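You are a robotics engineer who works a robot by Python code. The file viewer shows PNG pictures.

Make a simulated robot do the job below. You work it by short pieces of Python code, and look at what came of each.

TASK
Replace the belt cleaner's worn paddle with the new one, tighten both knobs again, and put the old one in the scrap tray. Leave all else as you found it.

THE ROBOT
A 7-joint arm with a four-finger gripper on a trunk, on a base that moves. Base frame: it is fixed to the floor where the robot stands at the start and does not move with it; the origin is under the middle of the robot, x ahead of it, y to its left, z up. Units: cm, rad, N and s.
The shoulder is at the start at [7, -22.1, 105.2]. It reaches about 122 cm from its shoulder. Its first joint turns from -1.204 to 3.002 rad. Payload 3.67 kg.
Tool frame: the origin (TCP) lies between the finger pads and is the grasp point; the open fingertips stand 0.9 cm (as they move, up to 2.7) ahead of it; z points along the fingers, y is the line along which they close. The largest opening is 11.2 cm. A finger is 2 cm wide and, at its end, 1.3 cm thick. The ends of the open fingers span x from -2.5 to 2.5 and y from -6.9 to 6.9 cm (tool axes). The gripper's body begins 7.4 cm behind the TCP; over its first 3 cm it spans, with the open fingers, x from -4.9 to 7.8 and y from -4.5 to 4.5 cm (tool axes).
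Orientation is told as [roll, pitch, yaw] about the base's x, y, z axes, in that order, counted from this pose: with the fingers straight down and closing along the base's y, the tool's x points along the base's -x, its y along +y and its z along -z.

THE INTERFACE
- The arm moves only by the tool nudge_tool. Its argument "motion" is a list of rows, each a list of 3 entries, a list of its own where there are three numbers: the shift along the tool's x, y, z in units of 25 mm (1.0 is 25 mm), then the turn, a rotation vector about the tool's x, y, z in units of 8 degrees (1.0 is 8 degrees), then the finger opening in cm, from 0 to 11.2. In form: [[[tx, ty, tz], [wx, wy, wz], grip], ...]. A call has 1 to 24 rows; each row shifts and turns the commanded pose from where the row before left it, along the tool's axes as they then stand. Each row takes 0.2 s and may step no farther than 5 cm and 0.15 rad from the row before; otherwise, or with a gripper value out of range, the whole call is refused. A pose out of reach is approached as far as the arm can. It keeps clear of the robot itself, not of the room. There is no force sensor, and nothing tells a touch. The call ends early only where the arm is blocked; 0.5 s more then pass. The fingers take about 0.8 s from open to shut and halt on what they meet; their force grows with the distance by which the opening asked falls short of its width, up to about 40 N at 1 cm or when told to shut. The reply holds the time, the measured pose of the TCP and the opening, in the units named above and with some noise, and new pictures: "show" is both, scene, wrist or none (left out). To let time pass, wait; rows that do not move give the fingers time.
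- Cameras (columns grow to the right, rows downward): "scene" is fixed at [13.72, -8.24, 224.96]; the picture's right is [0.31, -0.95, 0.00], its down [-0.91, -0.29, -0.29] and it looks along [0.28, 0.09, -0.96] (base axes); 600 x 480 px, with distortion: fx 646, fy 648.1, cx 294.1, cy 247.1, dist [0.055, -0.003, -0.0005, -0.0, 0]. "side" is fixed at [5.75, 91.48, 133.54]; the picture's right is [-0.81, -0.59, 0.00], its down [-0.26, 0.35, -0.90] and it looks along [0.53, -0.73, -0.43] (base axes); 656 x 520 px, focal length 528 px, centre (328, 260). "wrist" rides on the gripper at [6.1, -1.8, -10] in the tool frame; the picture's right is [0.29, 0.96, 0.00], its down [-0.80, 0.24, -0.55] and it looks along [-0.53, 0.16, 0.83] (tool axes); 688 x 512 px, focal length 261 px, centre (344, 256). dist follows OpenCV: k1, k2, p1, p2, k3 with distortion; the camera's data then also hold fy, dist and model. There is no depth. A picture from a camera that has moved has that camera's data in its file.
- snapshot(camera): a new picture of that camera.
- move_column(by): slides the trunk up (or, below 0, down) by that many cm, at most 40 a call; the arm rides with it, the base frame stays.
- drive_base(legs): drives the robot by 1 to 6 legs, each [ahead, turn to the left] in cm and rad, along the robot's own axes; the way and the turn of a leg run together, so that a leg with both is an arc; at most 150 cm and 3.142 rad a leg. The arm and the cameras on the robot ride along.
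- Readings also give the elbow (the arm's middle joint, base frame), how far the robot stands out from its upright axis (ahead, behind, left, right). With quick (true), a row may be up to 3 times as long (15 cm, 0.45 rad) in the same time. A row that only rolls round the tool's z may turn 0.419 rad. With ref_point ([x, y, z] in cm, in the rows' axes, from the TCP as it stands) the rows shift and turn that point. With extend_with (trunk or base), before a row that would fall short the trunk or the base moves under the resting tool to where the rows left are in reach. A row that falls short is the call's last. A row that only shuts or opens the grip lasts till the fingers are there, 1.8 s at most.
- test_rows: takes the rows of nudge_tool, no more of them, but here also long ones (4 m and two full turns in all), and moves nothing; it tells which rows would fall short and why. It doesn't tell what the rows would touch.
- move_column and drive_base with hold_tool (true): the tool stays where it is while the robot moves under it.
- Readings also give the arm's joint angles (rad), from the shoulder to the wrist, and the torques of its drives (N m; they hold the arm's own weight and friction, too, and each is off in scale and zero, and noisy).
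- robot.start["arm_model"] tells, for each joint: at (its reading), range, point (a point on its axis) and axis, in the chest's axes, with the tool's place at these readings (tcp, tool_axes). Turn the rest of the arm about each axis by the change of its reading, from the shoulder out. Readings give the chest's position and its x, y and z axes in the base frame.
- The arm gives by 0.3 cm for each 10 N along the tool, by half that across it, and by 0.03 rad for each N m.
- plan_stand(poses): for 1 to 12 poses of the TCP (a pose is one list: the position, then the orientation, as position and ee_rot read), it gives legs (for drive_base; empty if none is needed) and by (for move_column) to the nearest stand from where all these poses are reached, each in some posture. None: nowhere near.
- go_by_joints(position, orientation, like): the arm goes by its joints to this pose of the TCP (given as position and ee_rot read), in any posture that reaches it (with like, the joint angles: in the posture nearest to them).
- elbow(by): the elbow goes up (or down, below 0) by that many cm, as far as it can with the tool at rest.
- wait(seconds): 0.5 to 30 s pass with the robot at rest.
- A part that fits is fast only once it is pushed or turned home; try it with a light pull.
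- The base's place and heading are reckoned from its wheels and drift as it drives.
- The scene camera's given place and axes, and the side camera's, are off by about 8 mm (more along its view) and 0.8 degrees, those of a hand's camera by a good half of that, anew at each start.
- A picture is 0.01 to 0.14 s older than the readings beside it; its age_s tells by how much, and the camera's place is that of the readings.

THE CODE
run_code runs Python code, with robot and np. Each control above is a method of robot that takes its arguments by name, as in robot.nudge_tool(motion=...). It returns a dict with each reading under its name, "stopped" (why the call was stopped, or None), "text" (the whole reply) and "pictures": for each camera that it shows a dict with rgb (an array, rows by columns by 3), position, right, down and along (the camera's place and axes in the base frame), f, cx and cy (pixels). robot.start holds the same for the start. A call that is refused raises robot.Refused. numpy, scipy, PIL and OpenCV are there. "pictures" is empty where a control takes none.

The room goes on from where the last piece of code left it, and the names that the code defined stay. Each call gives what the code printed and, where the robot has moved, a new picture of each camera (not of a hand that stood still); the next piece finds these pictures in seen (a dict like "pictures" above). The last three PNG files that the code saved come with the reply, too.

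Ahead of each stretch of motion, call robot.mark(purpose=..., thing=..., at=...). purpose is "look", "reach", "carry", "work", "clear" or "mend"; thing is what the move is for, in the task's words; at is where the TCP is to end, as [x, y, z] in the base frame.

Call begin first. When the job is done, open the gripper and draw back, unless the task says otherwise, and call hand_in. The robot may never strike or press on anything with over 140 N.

Request:
begin()

```text
The code runs in /workdir/runs/start0.
time_s: 0.0
position: [51.56, 15.65, 109.39]
ee_rot: [-0.001, 0.0, 0.001]
grip_width: 11.19
joint angles: [2.908, -0.108, 0.737, 1.904, -0.093, -0.995, 0.791]
joint torques: [18.78, 21.32, 2.26, -18.86, 0.02, 0.2, -0.03]
elbow: [21.36, -14.12, 154.57]
trunk travel left (down, up): [-50.0, 34.0]
robot x, y, heading: [0.02, 0.0, 0.002]
stands out: [58.3, 28.0, 30.0, 30.0]
chest position: [-0.08, 0.01, 105.1]
chest axes: [[1.0, 0.0, -0.0001], [0.0, 1.0, 0.0001], [0.0001, -0.0001, 1.0]]
at 0 s; pictures: scene, wrist, side
```

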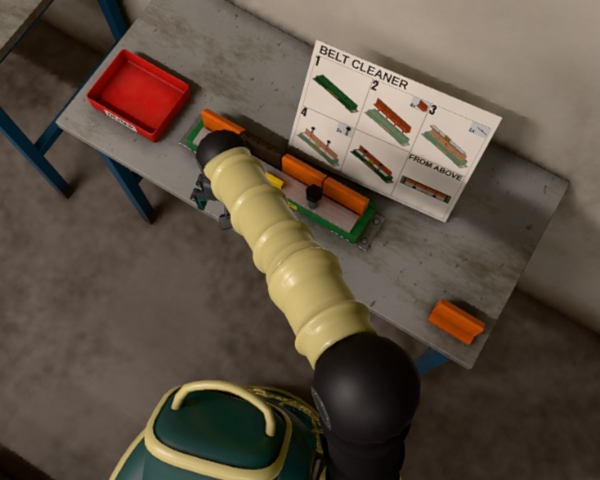

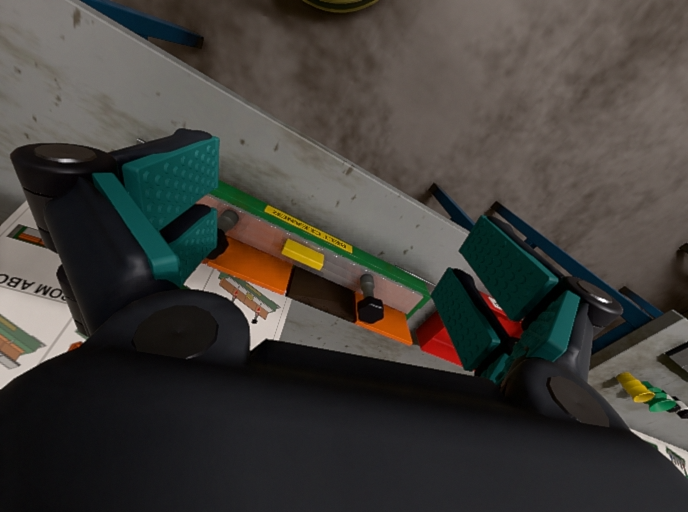

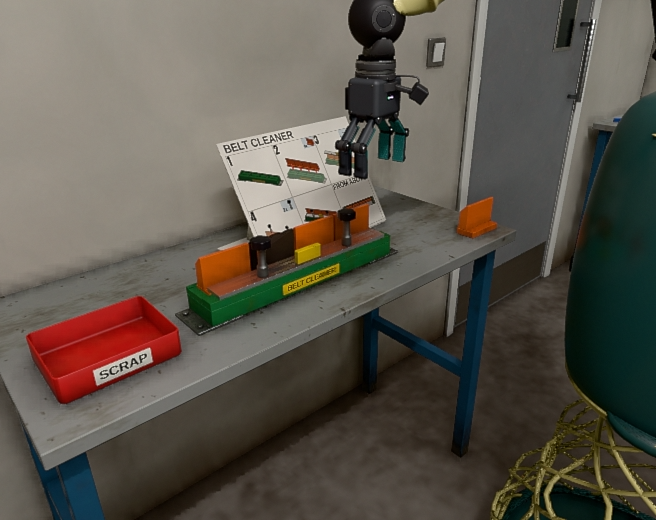

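```python
from PIL import Image
import cv2
st=robot.start
print({k:(v if k!='pictures' else None) for k,v in st.items() if k not in('text',)})
for c,p in st['pictures'].items():
    print(c,{k:v for k,v in p.items() if k!='rgb'}, p['rgb'].shape)
def crop(img,box,s,name):
    x0,y0,x1,y1=box
    im=Image.fromarray(np.asarray(img).astype(np.uint8)).crop(box).resize((int((x1-x0)*s),int((y1-y0)*s)),Image.BICUBIC)
    im.save(name)
P=st['pictures']
crop(P['scene']['rgb'],(270,30,510,260),4.5,'a.png')
crop(P['side']['rgb'],(160,100,420,350),4.2,'b.png')
crop(P['wrist']['rgb'],(180,160,460,380),4,'c.png')
```

```text
{'stopped': None, 'time_s': 0.0, 'position': [51.56, 15.65, 109.39], 'ee_rot': [-0.001, 0.0, 0.001], 'grip_width': 11.19, 'joint angles': [2.908, -0.108, 0.737, 1.904, -0.093, -0.995, 0.791], 'joint torques': [18.78, 21.32, 2.26, -18.86, 0.02, 0.2, -0.03], 'elbow': [21.36, -14.12, 154.57], 'trunk travel left (down, up)': [-50.0, 34.0], 'robot x, y, heading': [0.02, 0.0, 0.002], 'stands out': [58.3, 28.0, 30.0, 30.0], 'chest position': [-0.08, 0.01, 105.1], 'chest axes': [[1.0, 0.0, -0.0001], [0.0, 1.0, 0.0001], [0.0001, -0.0001, 1.0]], 'pictures': None, 'arm_model': {'at': [2.90842, -0.10769, 0.73653, 1.90415, -0.09285, -0.99484, 0.79029], 'range': [[-1.15192, 2.96706], [-0.40143, 2.56563], [-2.56563, 2.56563], [0.03491, 2.51327], [-2.86234, 2.86234], [-2.00713, 2.00713], [-3.00197, 3.00197]], 'point': [[6.99, -13.61, 0.01], [6.99, -22.14, 0.01], [10.57, -20.46, 15.1], [21.5, -14.1, 49.43], [32.2, -3.78, 44.12], [51.47, 15.67, 26.34], [51.47, 15.67, 20.84]], 'axis': [[0.0, -1.0, 0.0001], [0.973, 0.0, -0.231], [0.2296, 0.1076, 0.9673], [-0.672, 0.7365, 0.0776], [0.5902, 0.5959, -0.5446], [0.7106, -0.7036, 0.0002], [0.0002, -0.0001, -1.0]], 'slides': [False, False,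 False, False, False, False, False], 'tcp': [51.47, 15.67, 4.19], 'tool_axes': [[-1.0, 0.0, -0.0002], [0.0, 1.0, -0.0001], [0.0002, -0.0001, -1.0]]}}
scene {'position': array([ 13.72,  -8.24, 224.96]), 'right': array([ 0.3071, -0.9517,  0.    ]), 'down': array([-0.9105, -0.2938, -0.2911]), 'along': array([ 0.277 ,  0.0894, -0.9567]), 'f': 646.0, 'cx': 294.1, 'cy': 247.1, 'fy': 648.1, 'dist': array([ 0.055 , -0.003 , -0.0005, -0.    ,  0.    ]), 'model': 'radial', 'age_s': 0.033} (480, 600, 3)
wrist {'position': array([ 45.44,  13.86, 119.38]), 'right': array([-2.883e-01,  9.575e-01,  4.000e-04]), 'down': array([0.7972, 0.2398, 0.554 ]), 'along': array([ 0.5304,  0.16  , -0.8325]), 'f': 261.3, 'cx': 344.0, 'cy': 256.0, 'age_s': 0.03} (512, 688, 3)
side {'position': array([  5.75,  91.48, 133.54]), 'right': array([-0.8065, -0.5912,  0.    ]), 'down': array([-0.2566,  0.35  , -0.9009]), 'along': array([ 0.5327, -0.7266, -0.434 ]), 'f': 527.7, 'cx': 328.0, 'cy': 260.0, 'age_s': 0.028} (520, 656, 3)
at 0 s; pictures: a.png, b.png, c.png
```

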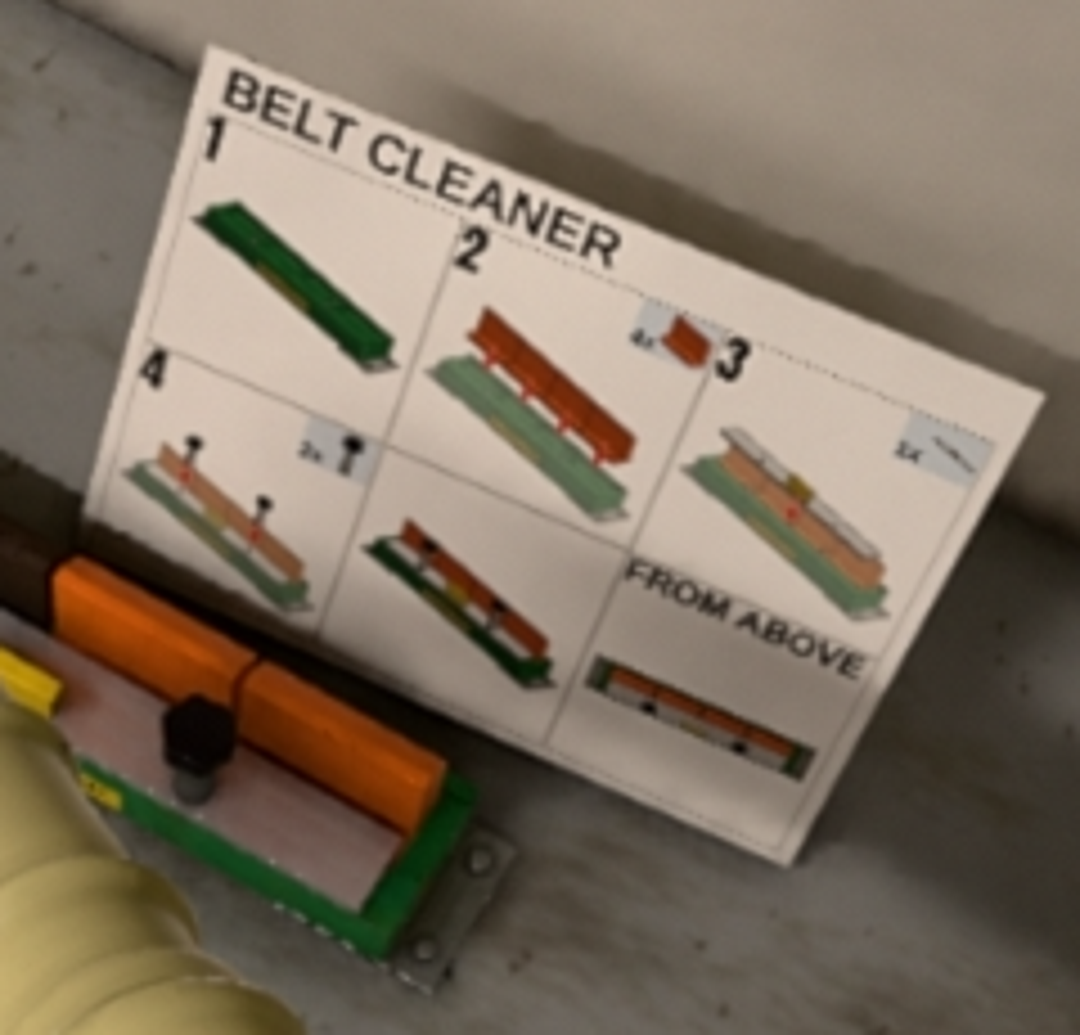

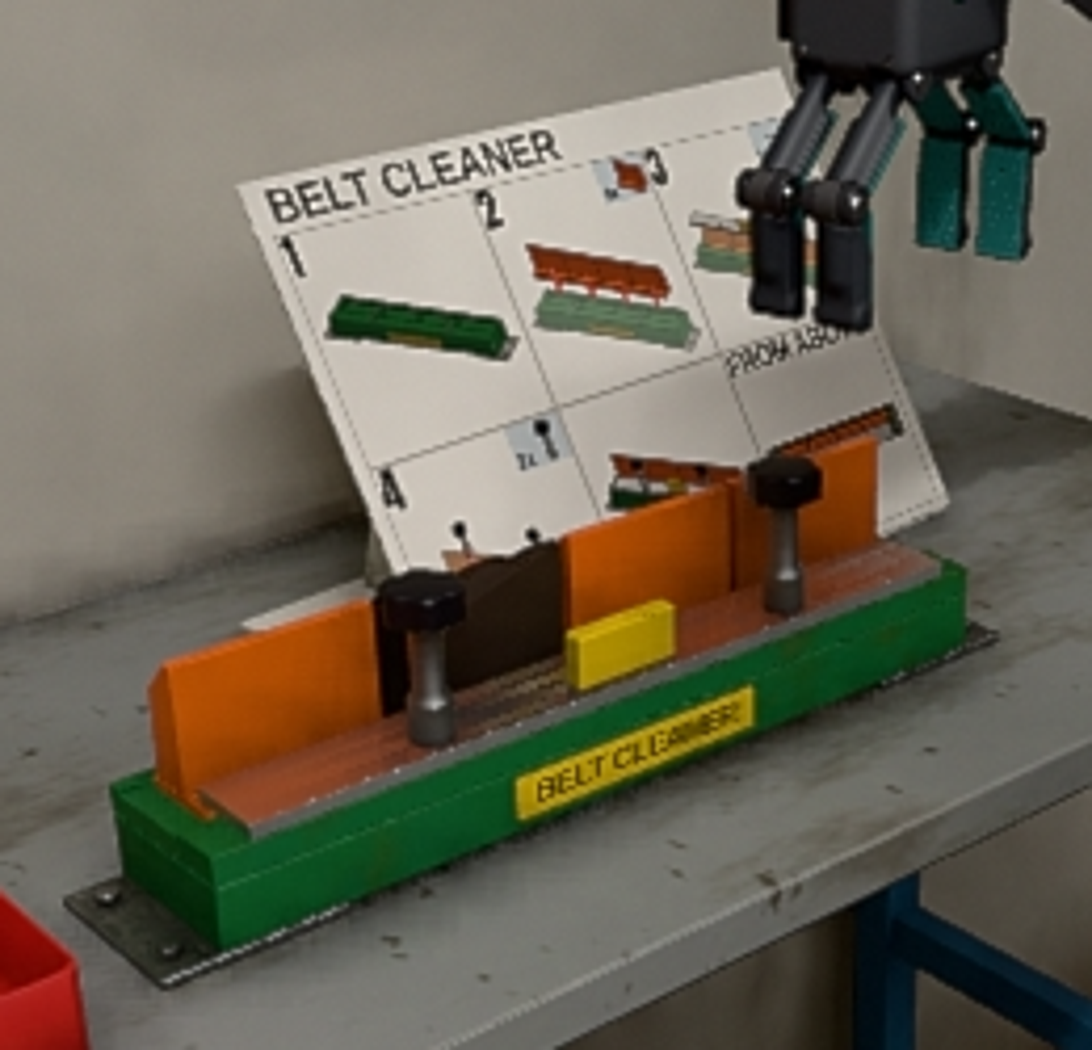

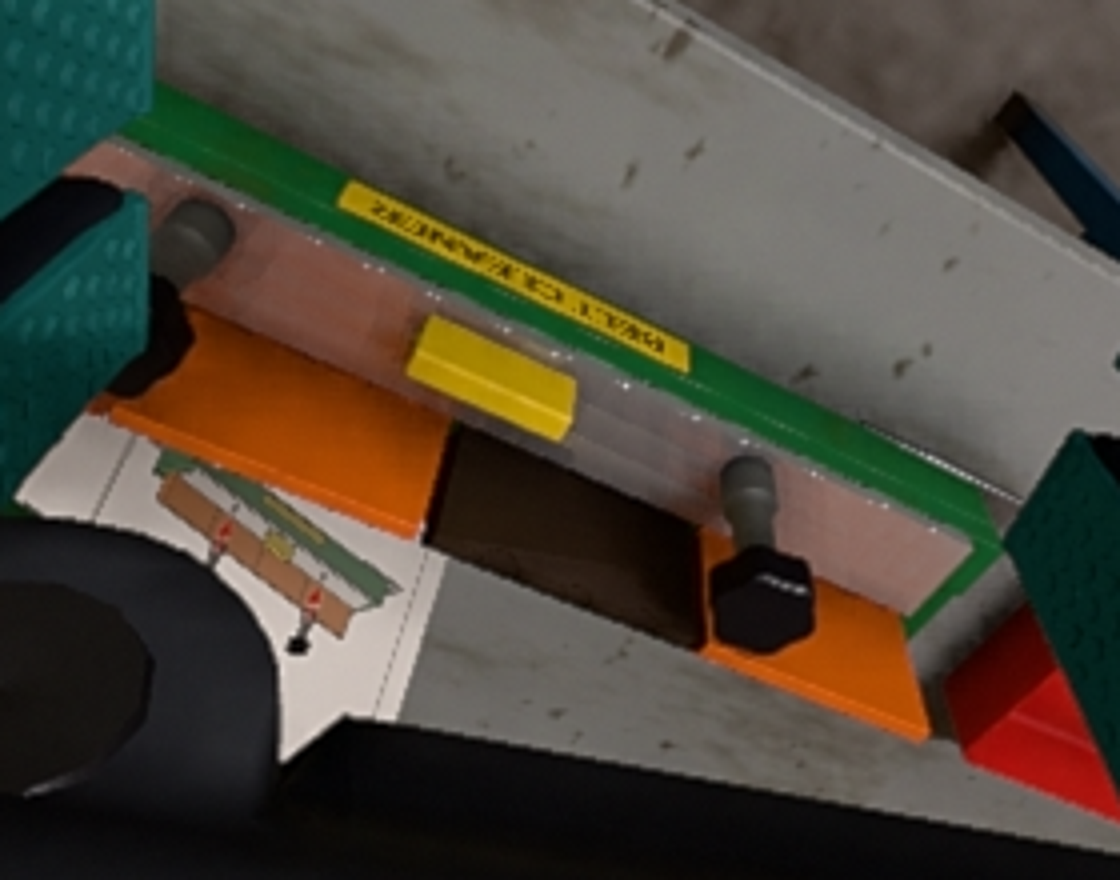

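```python
crop(P['scene']['rgb'],(410,280,510,370),10,'a.png')
crop(P['side']['rgb'],(435,180,525,260),11,'b.png')
crop(P['scene']['rgb'],(70,30,290,230),5,'c.png')
```

```text
at 0 s; pictures: a.png, b.png, c.png
```

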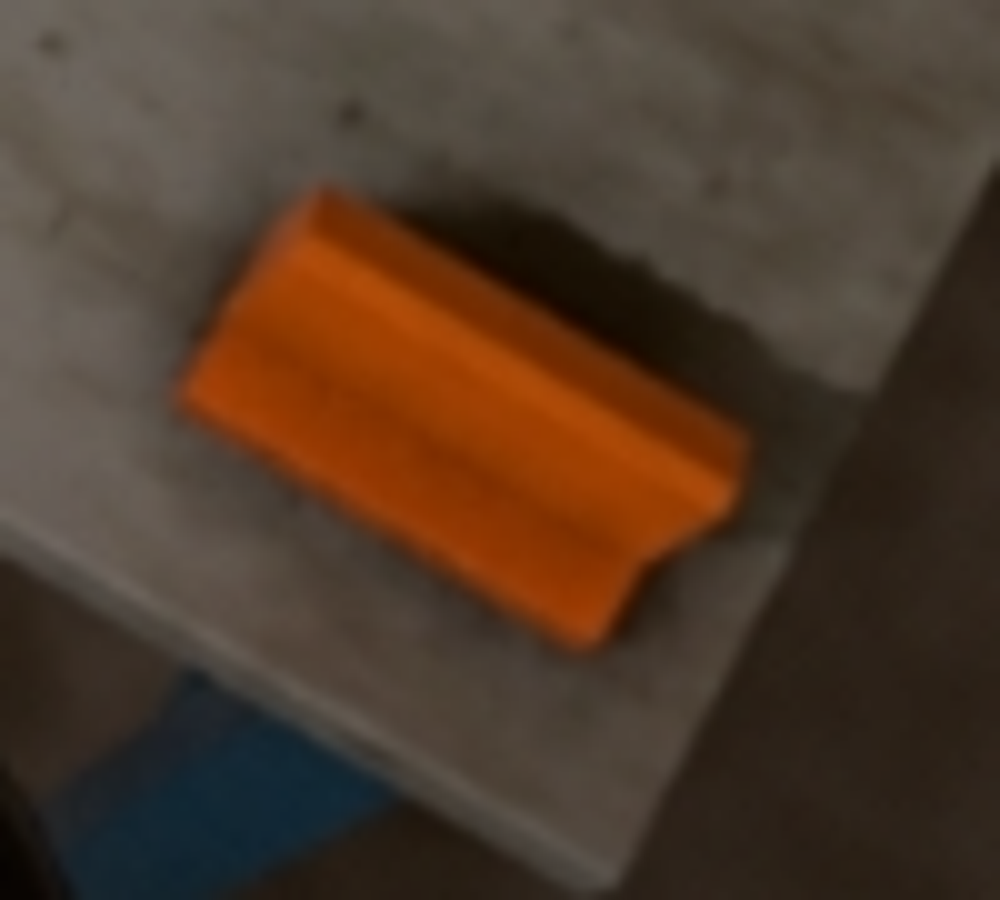

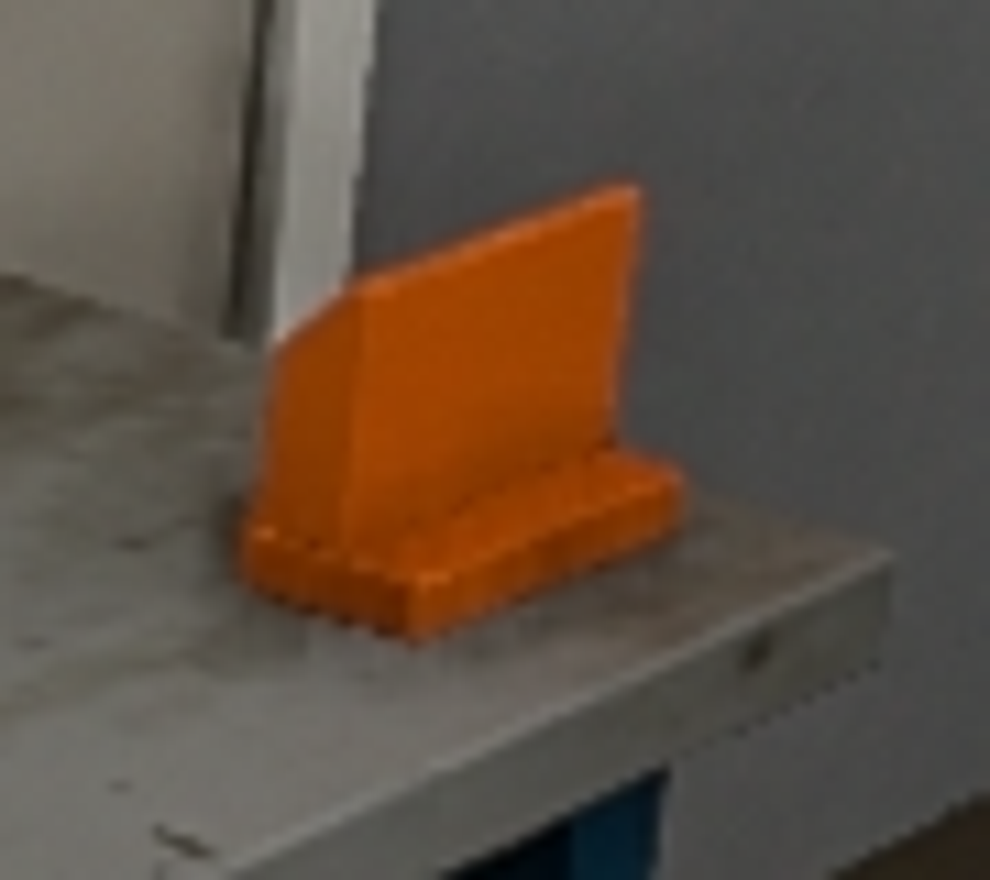

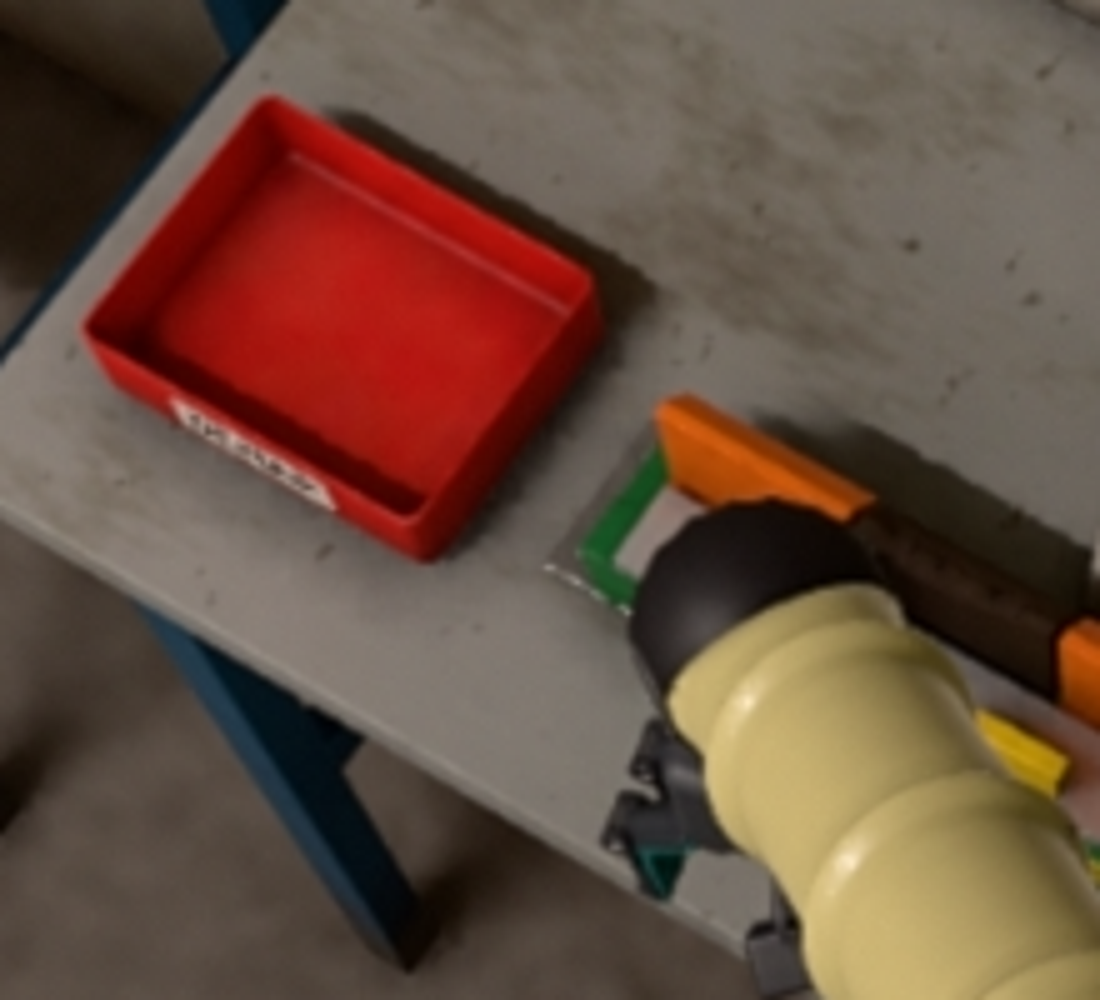

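```python
from scipy.spatial.transform import Rotation as Rot
from scipy.optimize import least_squares
from PIL import ImageDraw
def avg(cam,n=6):
    ps=[robot.snapshot(camera=cam)['pictures'][cam] for _ in range(n)]
    p=dict(ps[-1]); p['rgb']=np.mean([q['rgb'].astype(float) for q in ps],0)
    for k in('position','right','down','along'): p[k]=np.mean([q[k] for q in ps],0)
    return p
def camR(p):
    M=np.array([p['right'],p['down'],p['along']],float)
    U,_,V=np.linalg.svd(M); return U@V
def proj(p,X):
    X=np.atleast_2d(np.array(X,float)); c=(X-p['position'])@camR(p).T
    x=c[:,0]/c[:,2]; y=c[:,1]/c[:,2]
    if 'dist' in p:
        k1,k2,p1,p2,k3=p['dist']; r2=x*x+y*y; d=1+k1*r2+k2*r2**2+k3*r2**3
        x,y=x*d+2*p1*x*y+p2*(r2+2*x*x), y*d+p1*(r2+2*y*y)+2*p2*x*y
    return np.c_[p['f']*x+p['cx'],p.get('fy',p['f'])*y+p['cy']]
def ray(p,uv):
    x=(uv[0]-p['cx'])/p['f']; y=(uv[1]-p['cy'])/p.get('fy',p['f'])
    if 'dist' in p:
        K=np.eye(3); x,y=cv2.undistortPoints(np.array([[[x,y]]],float),K,np.array(p['dist'],float))[0,0]
    d=camR(p).T@np.array([x,y,1.]); return np.array(p['position'],float),d/np.linalg.norm(d)
def onz(p,uv,z):
    o,d=ray(p,uv); return o+d*(z-o[2])/d[2]
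def tri(obs):
    A=np.zeros((3,3));b=np.zeros(3);rs=[ray(p,uv) for p,uv in obs]
    for o,d in rs:
        M=np.eye(3)-np.outer(d,d);A+=M;b+=M@o
    X=np.linalg.solve(A,b)
    return X,[round(float(np.linalg.norm(np.cross(X-o,d))),2) for o,d in rs]
def zoom(p,box,s,name,pts=None,lines=None,gain=1.0,gamma=1.0,grid=10):
    x0,y0,x1,y1=box
    a=np.clip(255*(np.clip(np.asarray(p['rgb'],float)*gain,0,255)/255)**gamma,0,255).astype(np.uint8)
    im=Image.fromarray(a).crop(box).resize((int((x1-x0)*s),int((y1-y0)*s)),Image.BICUBIC)
    d=ImageDraw.Draw(im)
    # coordinates: continuous, pixel i spans i..i+1
    if grid:
        for x in range(-(-x0//grid)*grid,x1,grid):
            d.line([((x-x0)*s,0),((x-x0)*s,8)],fill=(0,255,255)); d.text(((x-x0)*s+2,8),str(x),fill=(0,255,255))
        for y in range(-(-y0//grid)*grid,y1,grid):
            d.line([(0,(y-y0)*s),(8,(y-y0)*s)],fill=(0,255,255)); d.text((10,(y-y0)*s-4),str(y),fill=(0,255,255))
    if pts is not None:
        for u,v in pts:
            X,Y=(u-x0)*s,(v-y0)*s; d.ellipse([X-2,Y-2,X+2,Y+2],outline=(0,255,255))
    if lines is not None:
        for L in lines:
            d.line([((u-x0)*s,(v-y0)*s) for u,v in L],fill=(0,255,255))
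    im.save(name)
S0=avg('scene');D0=avg('side');W0=avg('wrist')
zoom(D0,(170,215,300,345),8,'a.png',gamma=0.8)
zoom(D0,(280,185,410,305),8,'b.png',gamma=0.8)
zoom(S0,(260,140,400,265),8,'c.png',gamma=0.7)
print(W0['position'],robot.snapshot(camera='wrist')['text'])
```

```text
[ 45.44  13.86 119.38] taken
at 0 s; pictures: a.png, b.png, c.png
```

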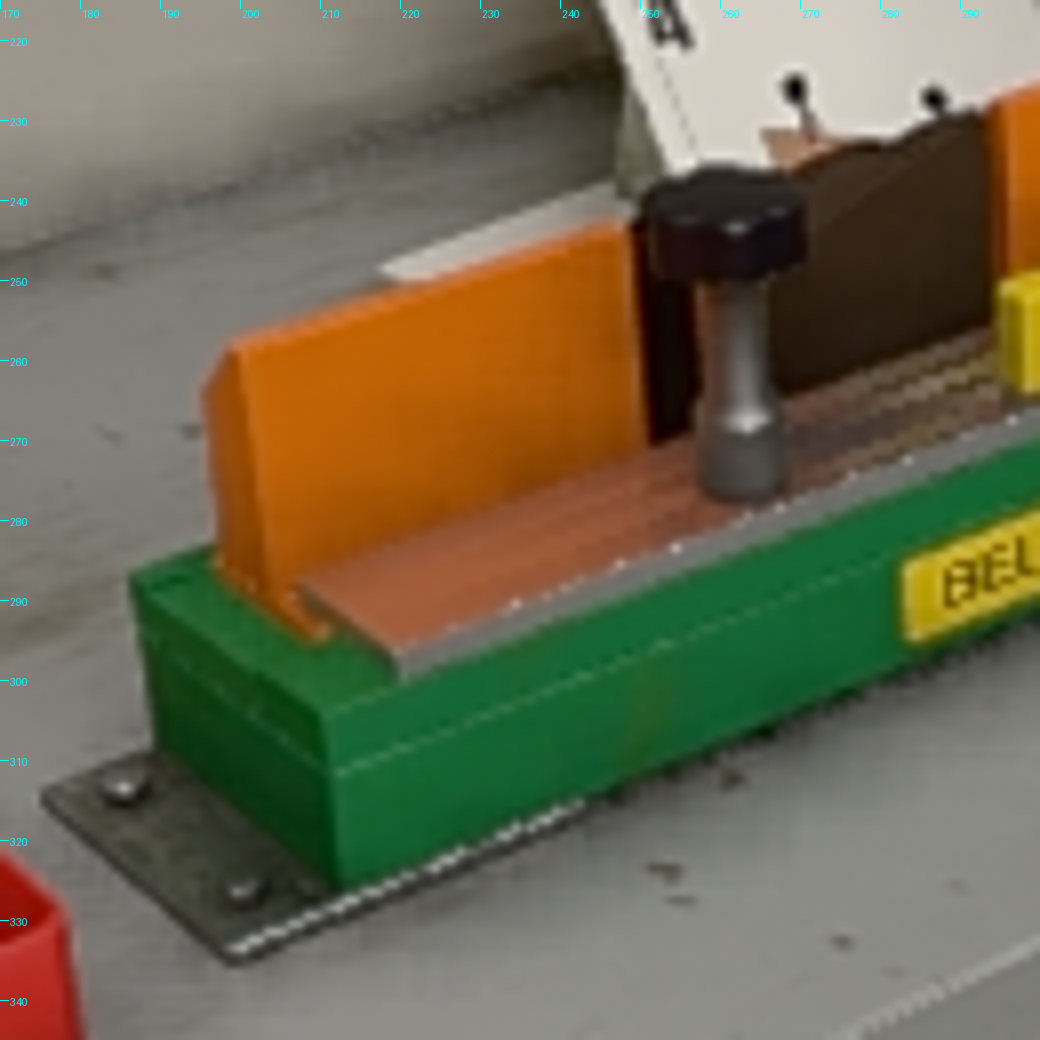

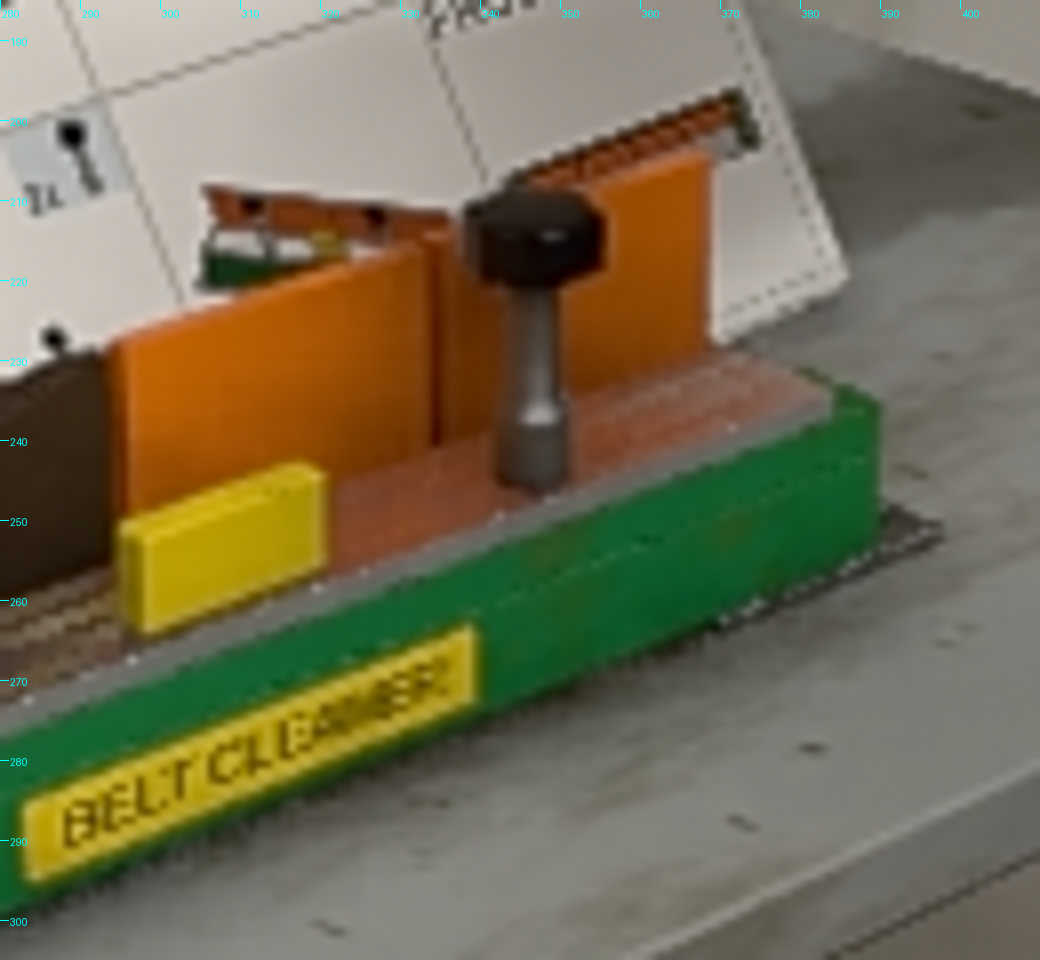

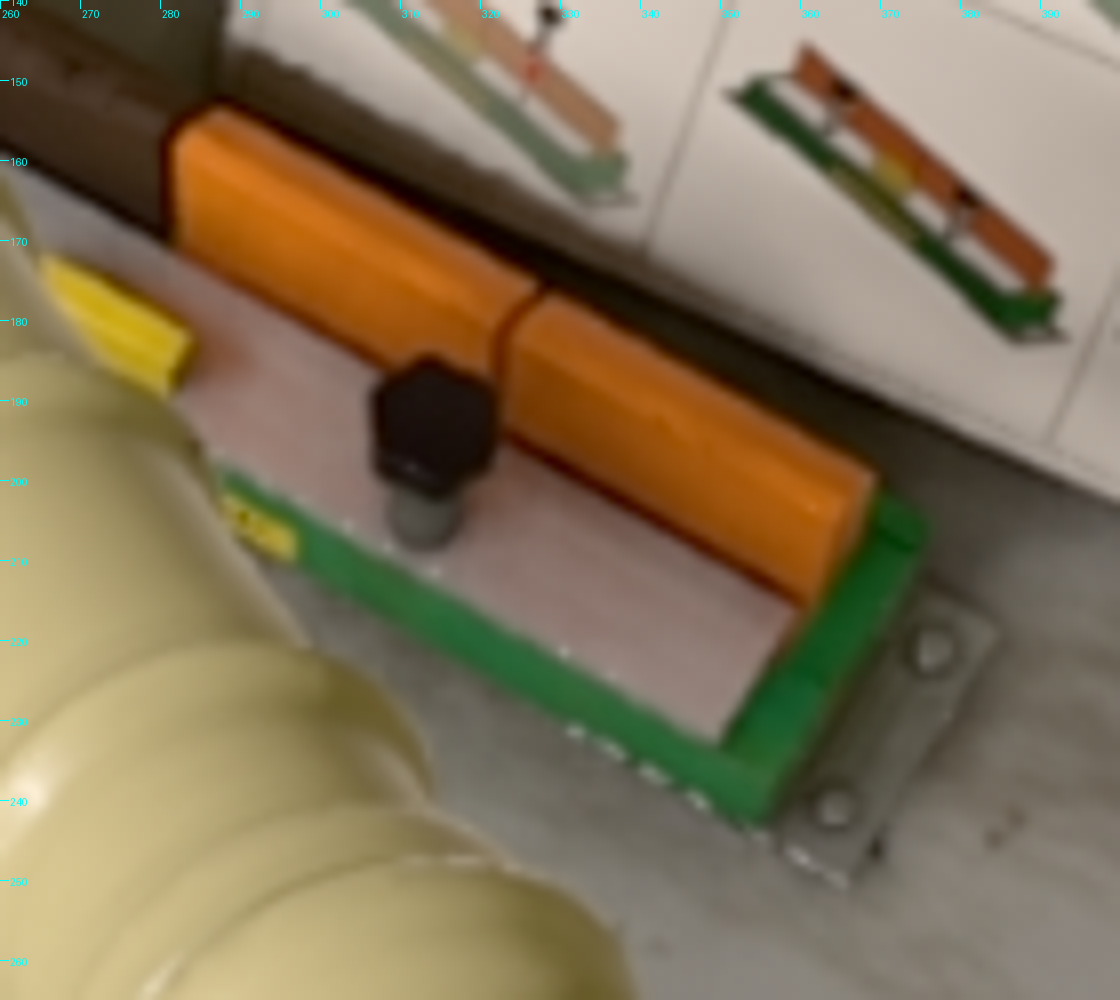

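```python
zoom(W0,(320,240,450,360),8,'a.png',gamma=0.7)
zoom(W0,(195,175,345,310),7,'b.png',gamma=0.7)
zoom(S0,(170,95,300,200),8,'c.png',gamma=0.7)
```

```text
at 0 s; pictures: a.png, b.png, c.png
```

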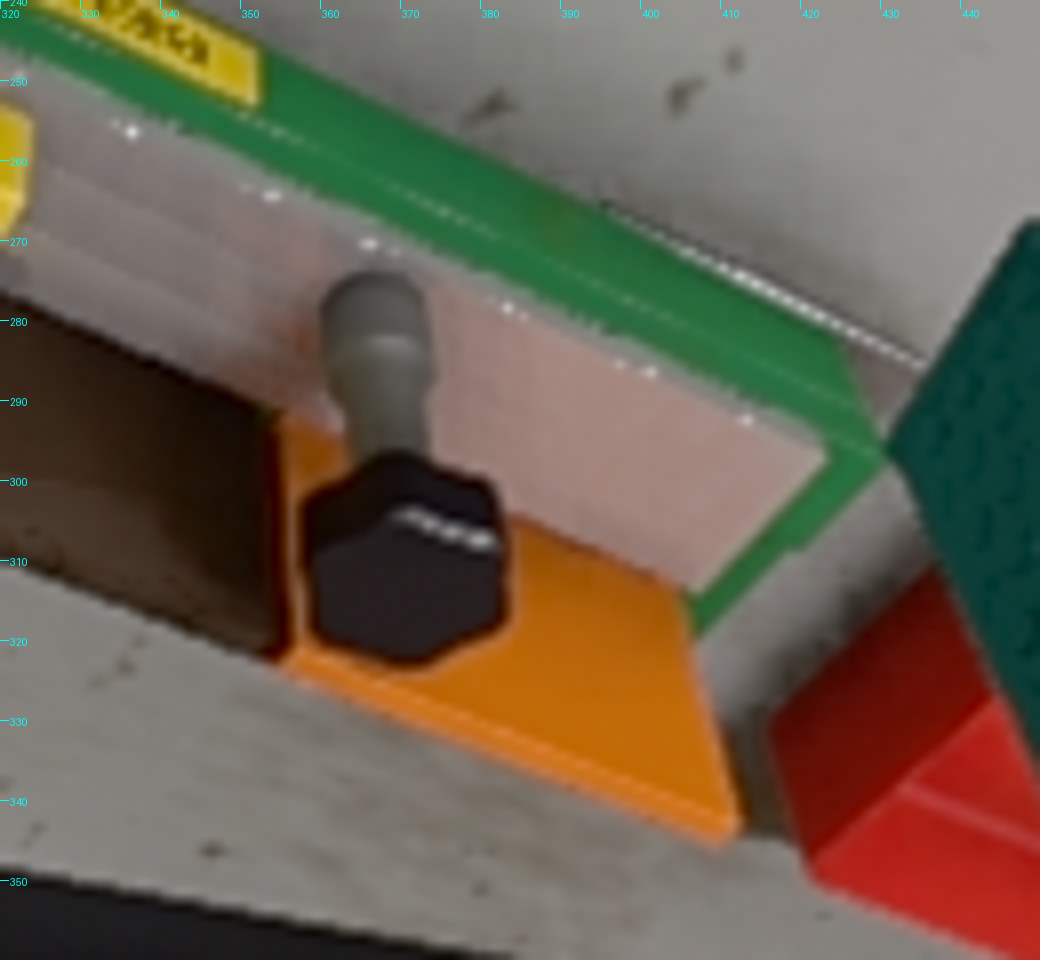

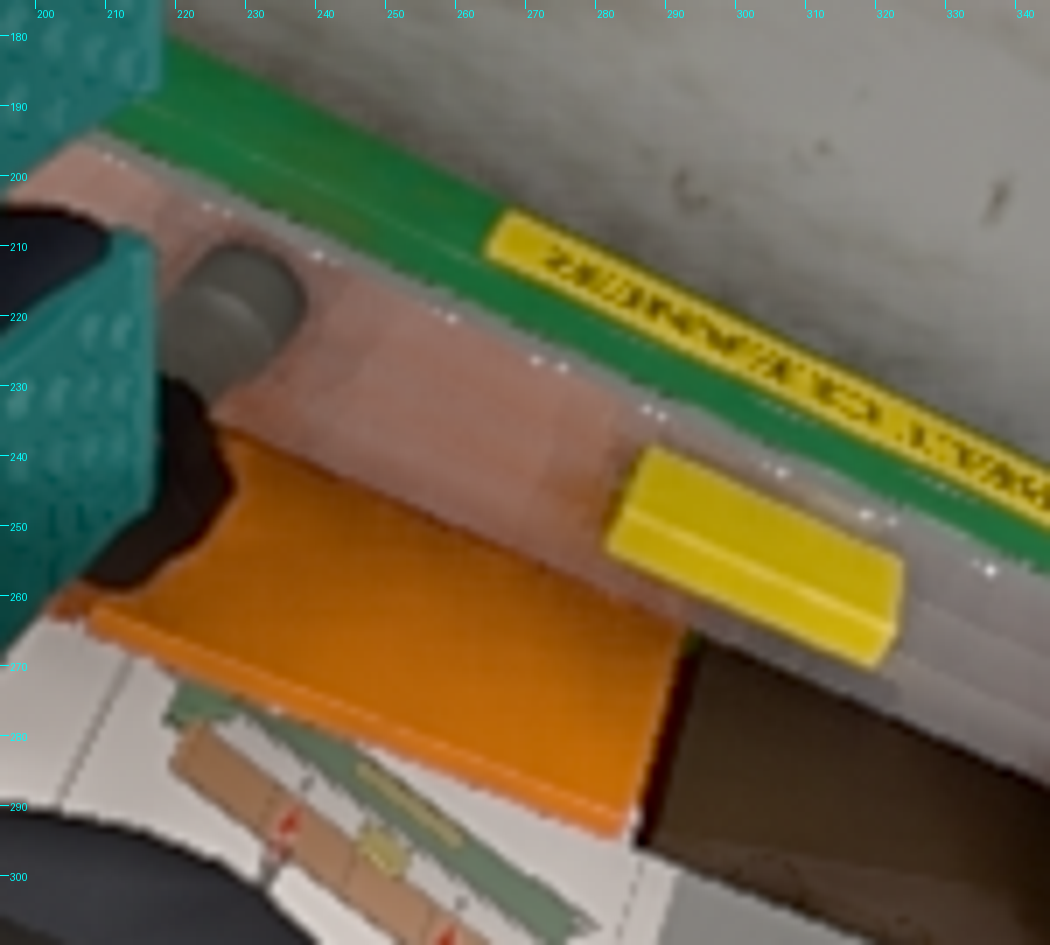

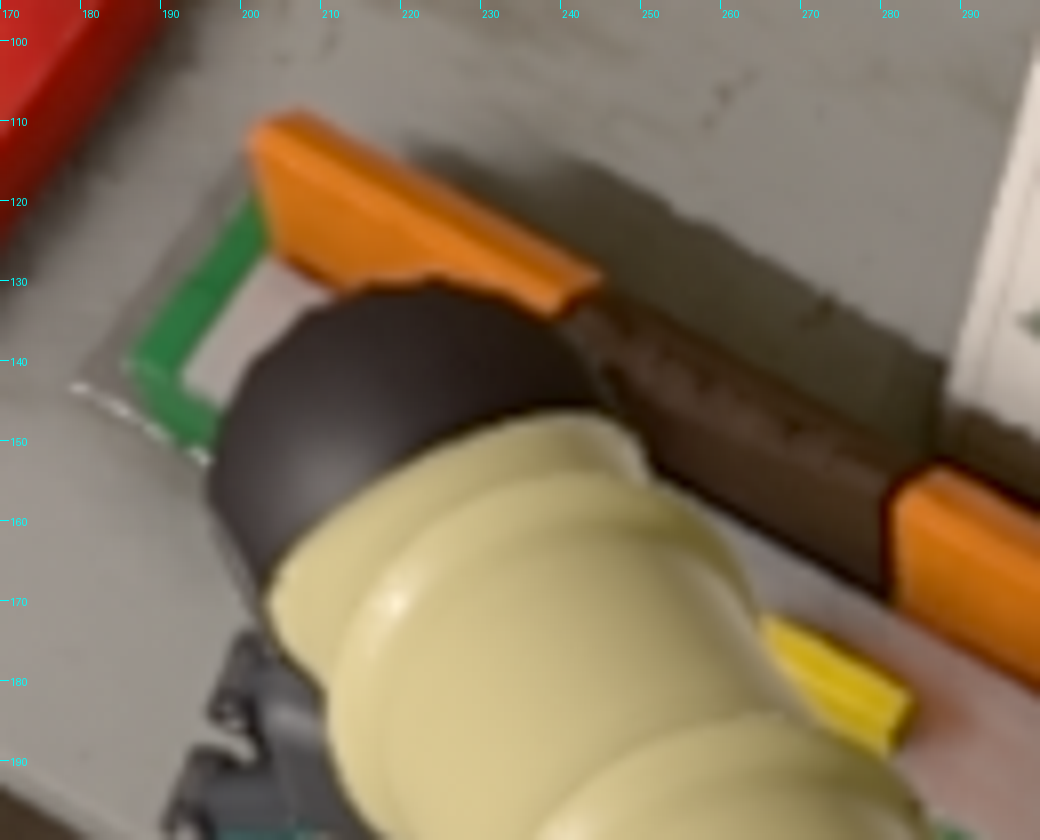

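```python
obs={
'D0':dict(p1L=(199.5,258.5),p1R=(248.5,243),p3L=(295.5,228.5),p3R=(333,216.5),p4R=(368.8,204),kL=(260.5,240.2),kR=(346.9,211.6),cL=(262.6,275),cR=(346.7,244.3),
 hTL=(297.3,251.5),hTR=(320.3,244),hBL=(298,264.5),hBR=(321,256.5),barFL=(219.5,297),barFR=(384,234.6),barBL=(207.5,288.3),bFL=(210.8,303.6),bFR=(390,235.8),
 lTL=(282.7,285.4),lTR=(339.3,263),lBL=(283.4,295.7),lBR=(339.7,273),fFL=(199,334),fFR=(397.5,251.3)),
'W0':dict(p1L=(412,342.6),p1R=(356,320.5),p3L=(284.5,291.5),p3R=(208,261.5),kL=(371,313.5),cL=(366.5,279.5),cR=(230,217.5),hTL=(322.7,265.3),hTR=(283.8,247.5),hBL=(323.8,255),hBR=(288,238.5),
 barFL=(423.5,297),barBL=(406.5,314.3),bFL=(431,297),lTL=(352.5,253.3),lTR=(264.3,211),lBL=(352.3,247),lBR=(267.5,204.8)),
'S0':dict(p1L=(201.3,112.5),p1R=(239.5,133.5),p3L=(281.8,158.3),p3R=(321,181),p4R=(364,204.6),kR=(314,192),cR=(313,204.6),hTR=(281.5,185.5),hBR=(281,189.5),barFL=(192.7,142),barFR=(350,232.5),
 bFL=(186.3,140.5),bFR=(356,237),fFL=(179,143.3),fFR=(366,250.6),
 nTL=(441.5,303.5),nTR=(483.5,329.5),nFL=(428,319.3),nFR=(469.5,345),tFR=(470.5,368.3)),
}
obs['D0'].update(nTL=(467.7,206.5),nTR=(493,197),nFL=(472.7,233),nFR=(497,223.3),tFR=(516,230.5))
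pics=dict(D0=D0,W0=W0,S0=S0)
names=sorted({k for o in obs.values() for k in o})
for n in names:
    ob=[(pics[c],o[n]) for c,o in obs.items() if n in o]
    X,e=tri(ob); print(n,X.round(2),e)
```

```text
bFL [71.39 37.51 85.07] [0.13, 0.23, 0.22]
bFR [60.7  -7.82 85.52] [0.03, 0.03]
barBL [75.53 34.72 85.82] [0.13, 0.13]
barFL [71.14 35.69 85.79] [0.02, 0.23, 0.24]
barFR [61.22 -6.18 86.2 ] [0.17, 0.17]
cL [70.12 25.14 86.1 ] [0.11, 0.11]
cR [64.9   3.56 86.4 ] [0.18, 0.27, 0.17]
fFL [72.31 40.4  79.84] [0.05, 0.05]
fFR [ 60.02 -10.91  80.56] [0.15, 0.15]
hBL [67.56 17.31 86.02] [0.13, 0.13]
hBR [66.06 11.69 86.21] [0.03, 0.18, 0.17]
hTL [67.55 17.33 88.88] [0.22, 0.22]
hTR [66.09 11.57 88.9 ] [0.2, 0.23, 0.09]
kL [70.09 25.22 93.57] [0.07, 0.07]
kR [64.95  3.76 94.  ] [0.1, 0.1]
lBL [67.74 22.09 80.94] [0.01, 0.01]
lBR [64.34  7.05 80.84] [0.12, 0.12]
lTL [67.72 22.06 83.21] [0.13, 0.13]
lTR [64.32  7.17 83.3 ] [0.17, 0.17]
nFL [ 48.46 -28.39  82.24] [0.2, 0.2]
nFR [ 45.83 -38.41  82.22] [0.28, 0.28]
nTL [ 51.07 -29.43  88.43] [0.11, 0.11]
nTR [ 48.26 -39.09  88.82] [0.1, 0.1]
p1L [76.5  34.69 91.52] [0.21, 0.22, 0.28]
p1R [74.15 24.37 91.58] [0.13, 0.13, 0.07]
p3L [71.37 13.13 91.62] [0.19, 0.22, 0.15]
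p3R [68.84  3.05 91.85] [0.3, 0.36, 0.23]
p4R [66.28 -7.35 92.19] [0.19, 0.19]
tFR [ 41.21 -40.1   80.77] [0.24, 0.24]
at 0 s; pictures: none, as the robot has not moved
```

```python
S0b=avg('scene',16); D0b=avg('side',16)
zoom(S0b,(295,105,365,175),14,'a.png',grid=0)
zoom(D0b,(245,190,305,240),16,'b.png',grid=0)
zoom(S0b,(395,105,500,215),9,'c.png',grid=0)
```

```text
at 0 s; pictures: a.png, b.png, c.png
```

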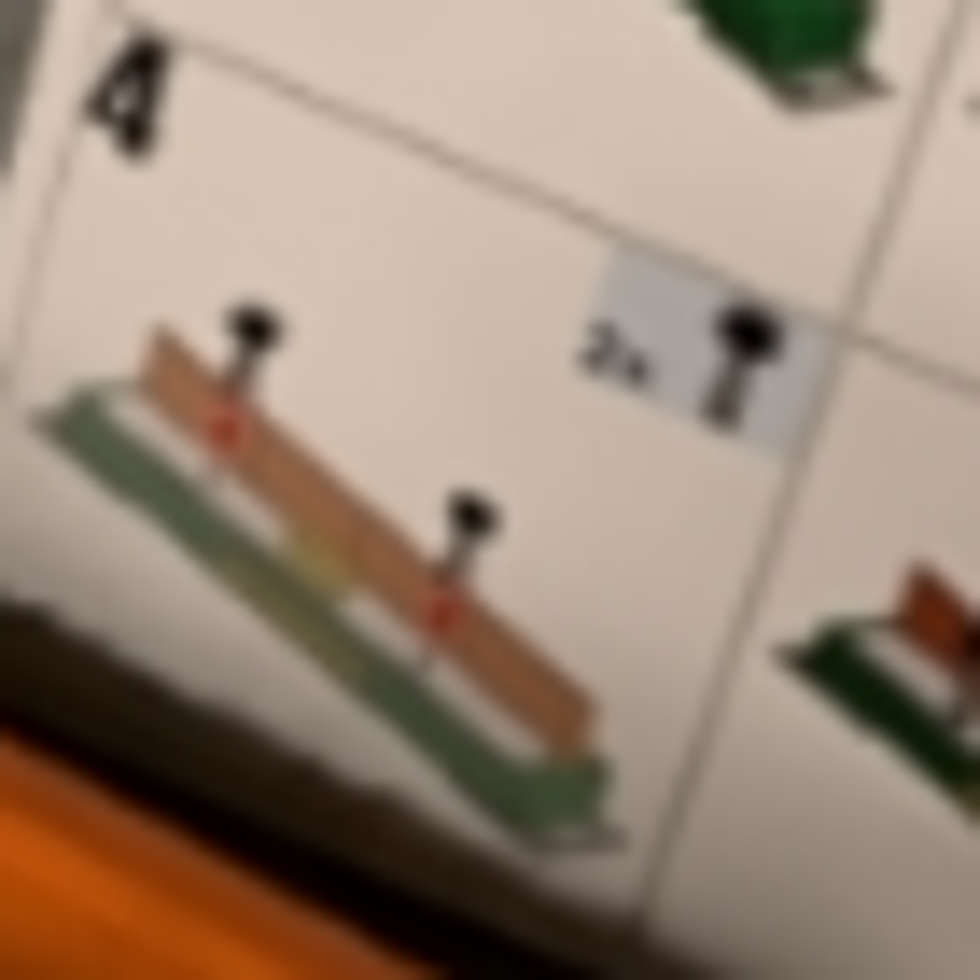

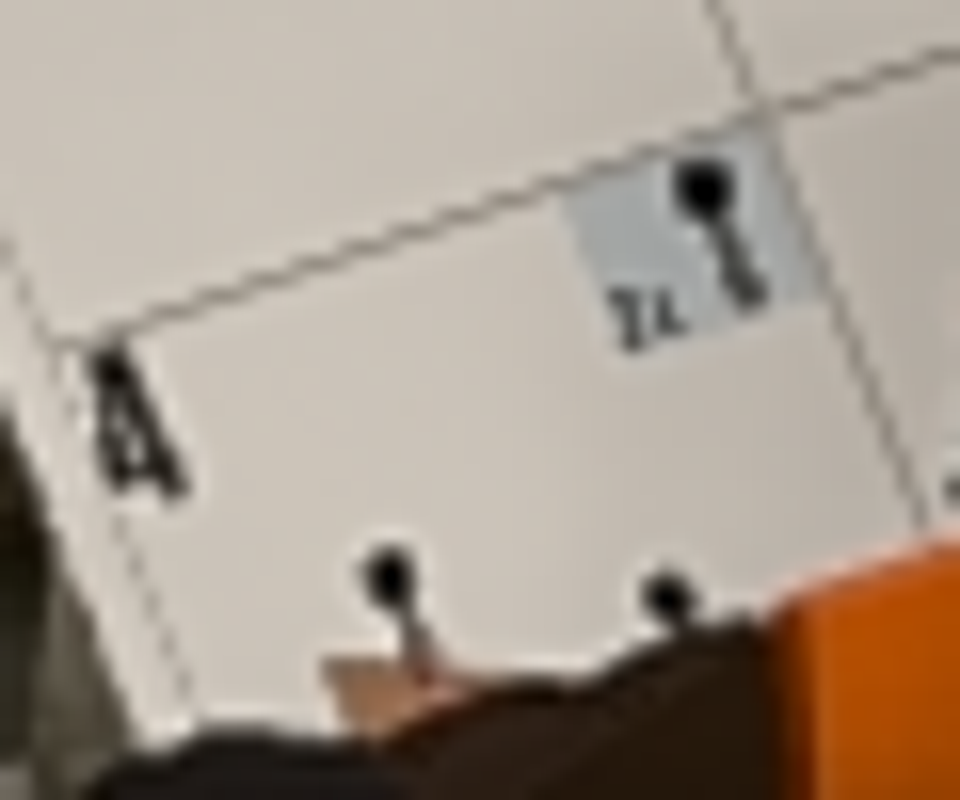

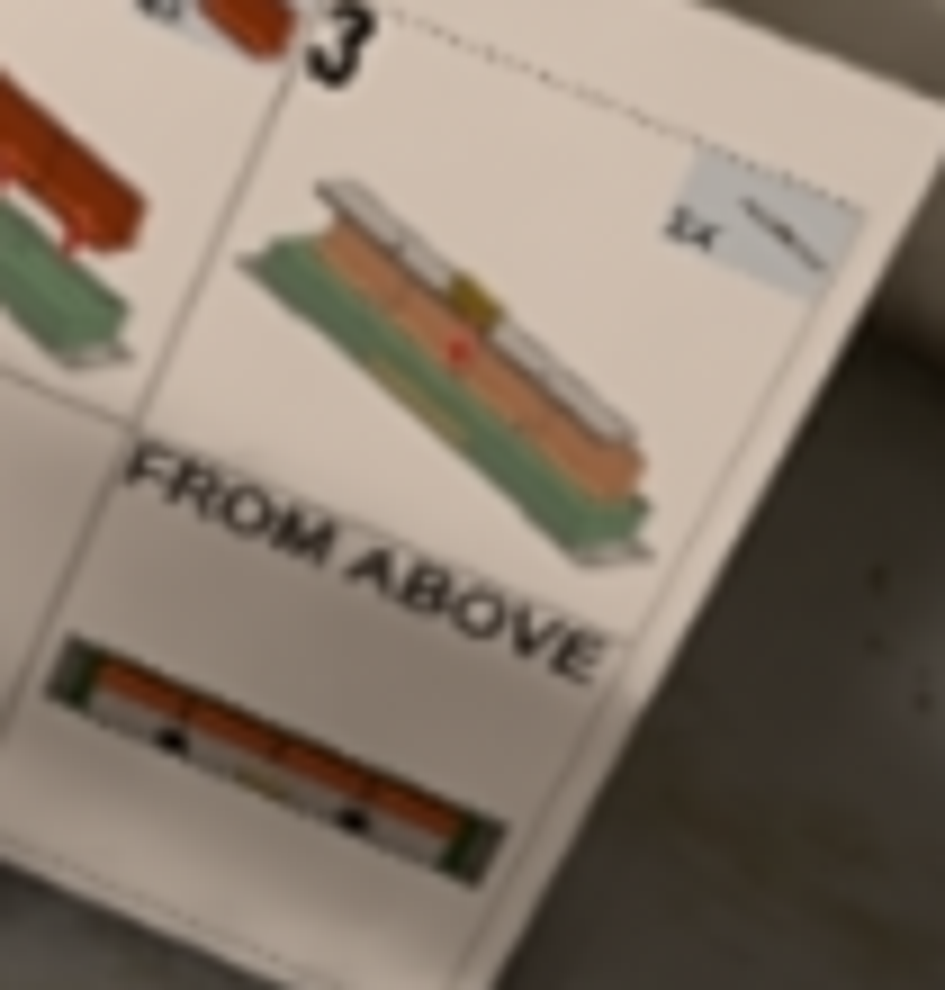

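```python
pts={}
for n in names:
    pts[n]=tri([(pics[c],o[n]) for c,o in obs.items() if n in o])[0]
d=pts['p1L']-pts['p4R']+pts['bFL']-pts['bFR']+pts['barFL']-pts['barFR']
TH=-np.arctan2(d[0],d[1]); print('heading',TH,np.degrees(TH))
O=(pts['cL']+pts['cR'])/2; O[2]=0
def axes(): return np.array([-np.sin(TH),np.cos(TH),0]),np.array([np.cos(TH),np.sin(TH),0])
def loc(X):
    eu,ev=axes(); X=np.array(X,float); return np.array([(X-O)@eu,(X-O)@ev,X[2]])
def wor(u,v,z):
    eu,ev=axes(); return O+u*eu+v*ev+np.array([0,0,z])
for n in names: print(n,loc(pts[n]).round(2))
ex={'trayFL':((57.5,380),(87,95.5)),'trayFR':((178,329),(153.5,133.5)),'trayBL':((26.5,335),(124,49.5)),'trayBR':((140,295.5),(188.5,85)),
'cardTL':((216.5,144),(316.5,40)),'cardTR':((346,116.5),(502,117.5)),'cardBR':((386,219),(446,222)),'tFL':((45,457),(55.5,122))}
for n,(a,b) in ex.items():
    X,e=tri([(D0,a),(S0,b)]); pts[n]=X; print(n,X.round(1),loc(X).round(1),e)
for uv in [(130,167),(180,195),(400,325)]: print(loc(onz(S0,uv,80.2)).round(1))
```

```text
heading -0.23419527873295218 -13.418401053288086
bFL [23.43 -1.6  85.07]
bFR [-23.14  -1.48  85.52]
barBL [21.68  3.08 85.82]
barFL [21.6  -1.42 85.79]
barFR [-21.43  -1.35  86.2 ]
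cL [1.11e+01 4.00e-02 8.61e+01]
cR [-1.11e+01 -4.00e-02  8.64e+01]
fFL [26.46 -1.37 79.84]
fFR [-26.31  -1.43  80.56]
hBL [ 2.89 -0.63 86.02]
hBR [-2.92 -0.79 86.21]
hTL [ 2.91 -0.65 88.88]
hTR [-3.03 -0.73 88.9 ]
kL [ 1.117e+01 -1.000e-02  9.357e+01]
kR [-1.09e+01 -3.00e-02  9.40e+01]
lBL [ 7.58 -1.57 80.94]
lBR [-7.84 -1.39 80.84]
lTL [ 7.55 -1.59 83.21]
lTR [-7.72 -1.43 83.3 ]
nFL [-45.99  -8.61  82.24]
nFR [-56.35  -8.84  82.22]
nTL [-46.4   -5.83  88.43]
nTR [-56.45  -6.32  88.82]
p1L [21.87  4.03 91.52]
p1R [11.29  4.13 91.58]
p3L [-0.29  4.04 91.62]
p3R [-10.68   3.92  91.85]
p4R [-21.39   3.85  92.19]
tFR [-59.06 -12.94  80.77]
trayFL [75.6 64.7 83.6] [50.8 -3.8 83.6] [0.28, 0.28]
trayFR [71.  45.6 84.2] [31.2 -3.8 84.2] [0.09, 0.09]
trayBL [90.6 61.3 83.6] [51.  11.6 83.6] [0.13, 0.13]
trayBR [86.  42.3 84.1] [31.5 11.5 84.1] [0.01, 0.01]
cardTL [ 93.5  12.6 106. ] [  4.4  25.7 106. ] [0.38, 0.38]
cardTR [ 87.4 -28.7 106.4] [-37.3  29.3 106.4] [0.39, 0.39]
cardBR [ 72.5 -26.8  80.9] [-38.9  14.4  80.9] [0.25, 0.25]
tFL [68.4 71.7 78.5] [ 56.  -12.4  78.5] [0.42, 0.42]
[ 32.9 -12.8  80.2]
[ 18.5 -12.5  80.2]
[-41.5 -12.7  80.2]
at 0 s; pictures: none, as the robot has not moved
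```

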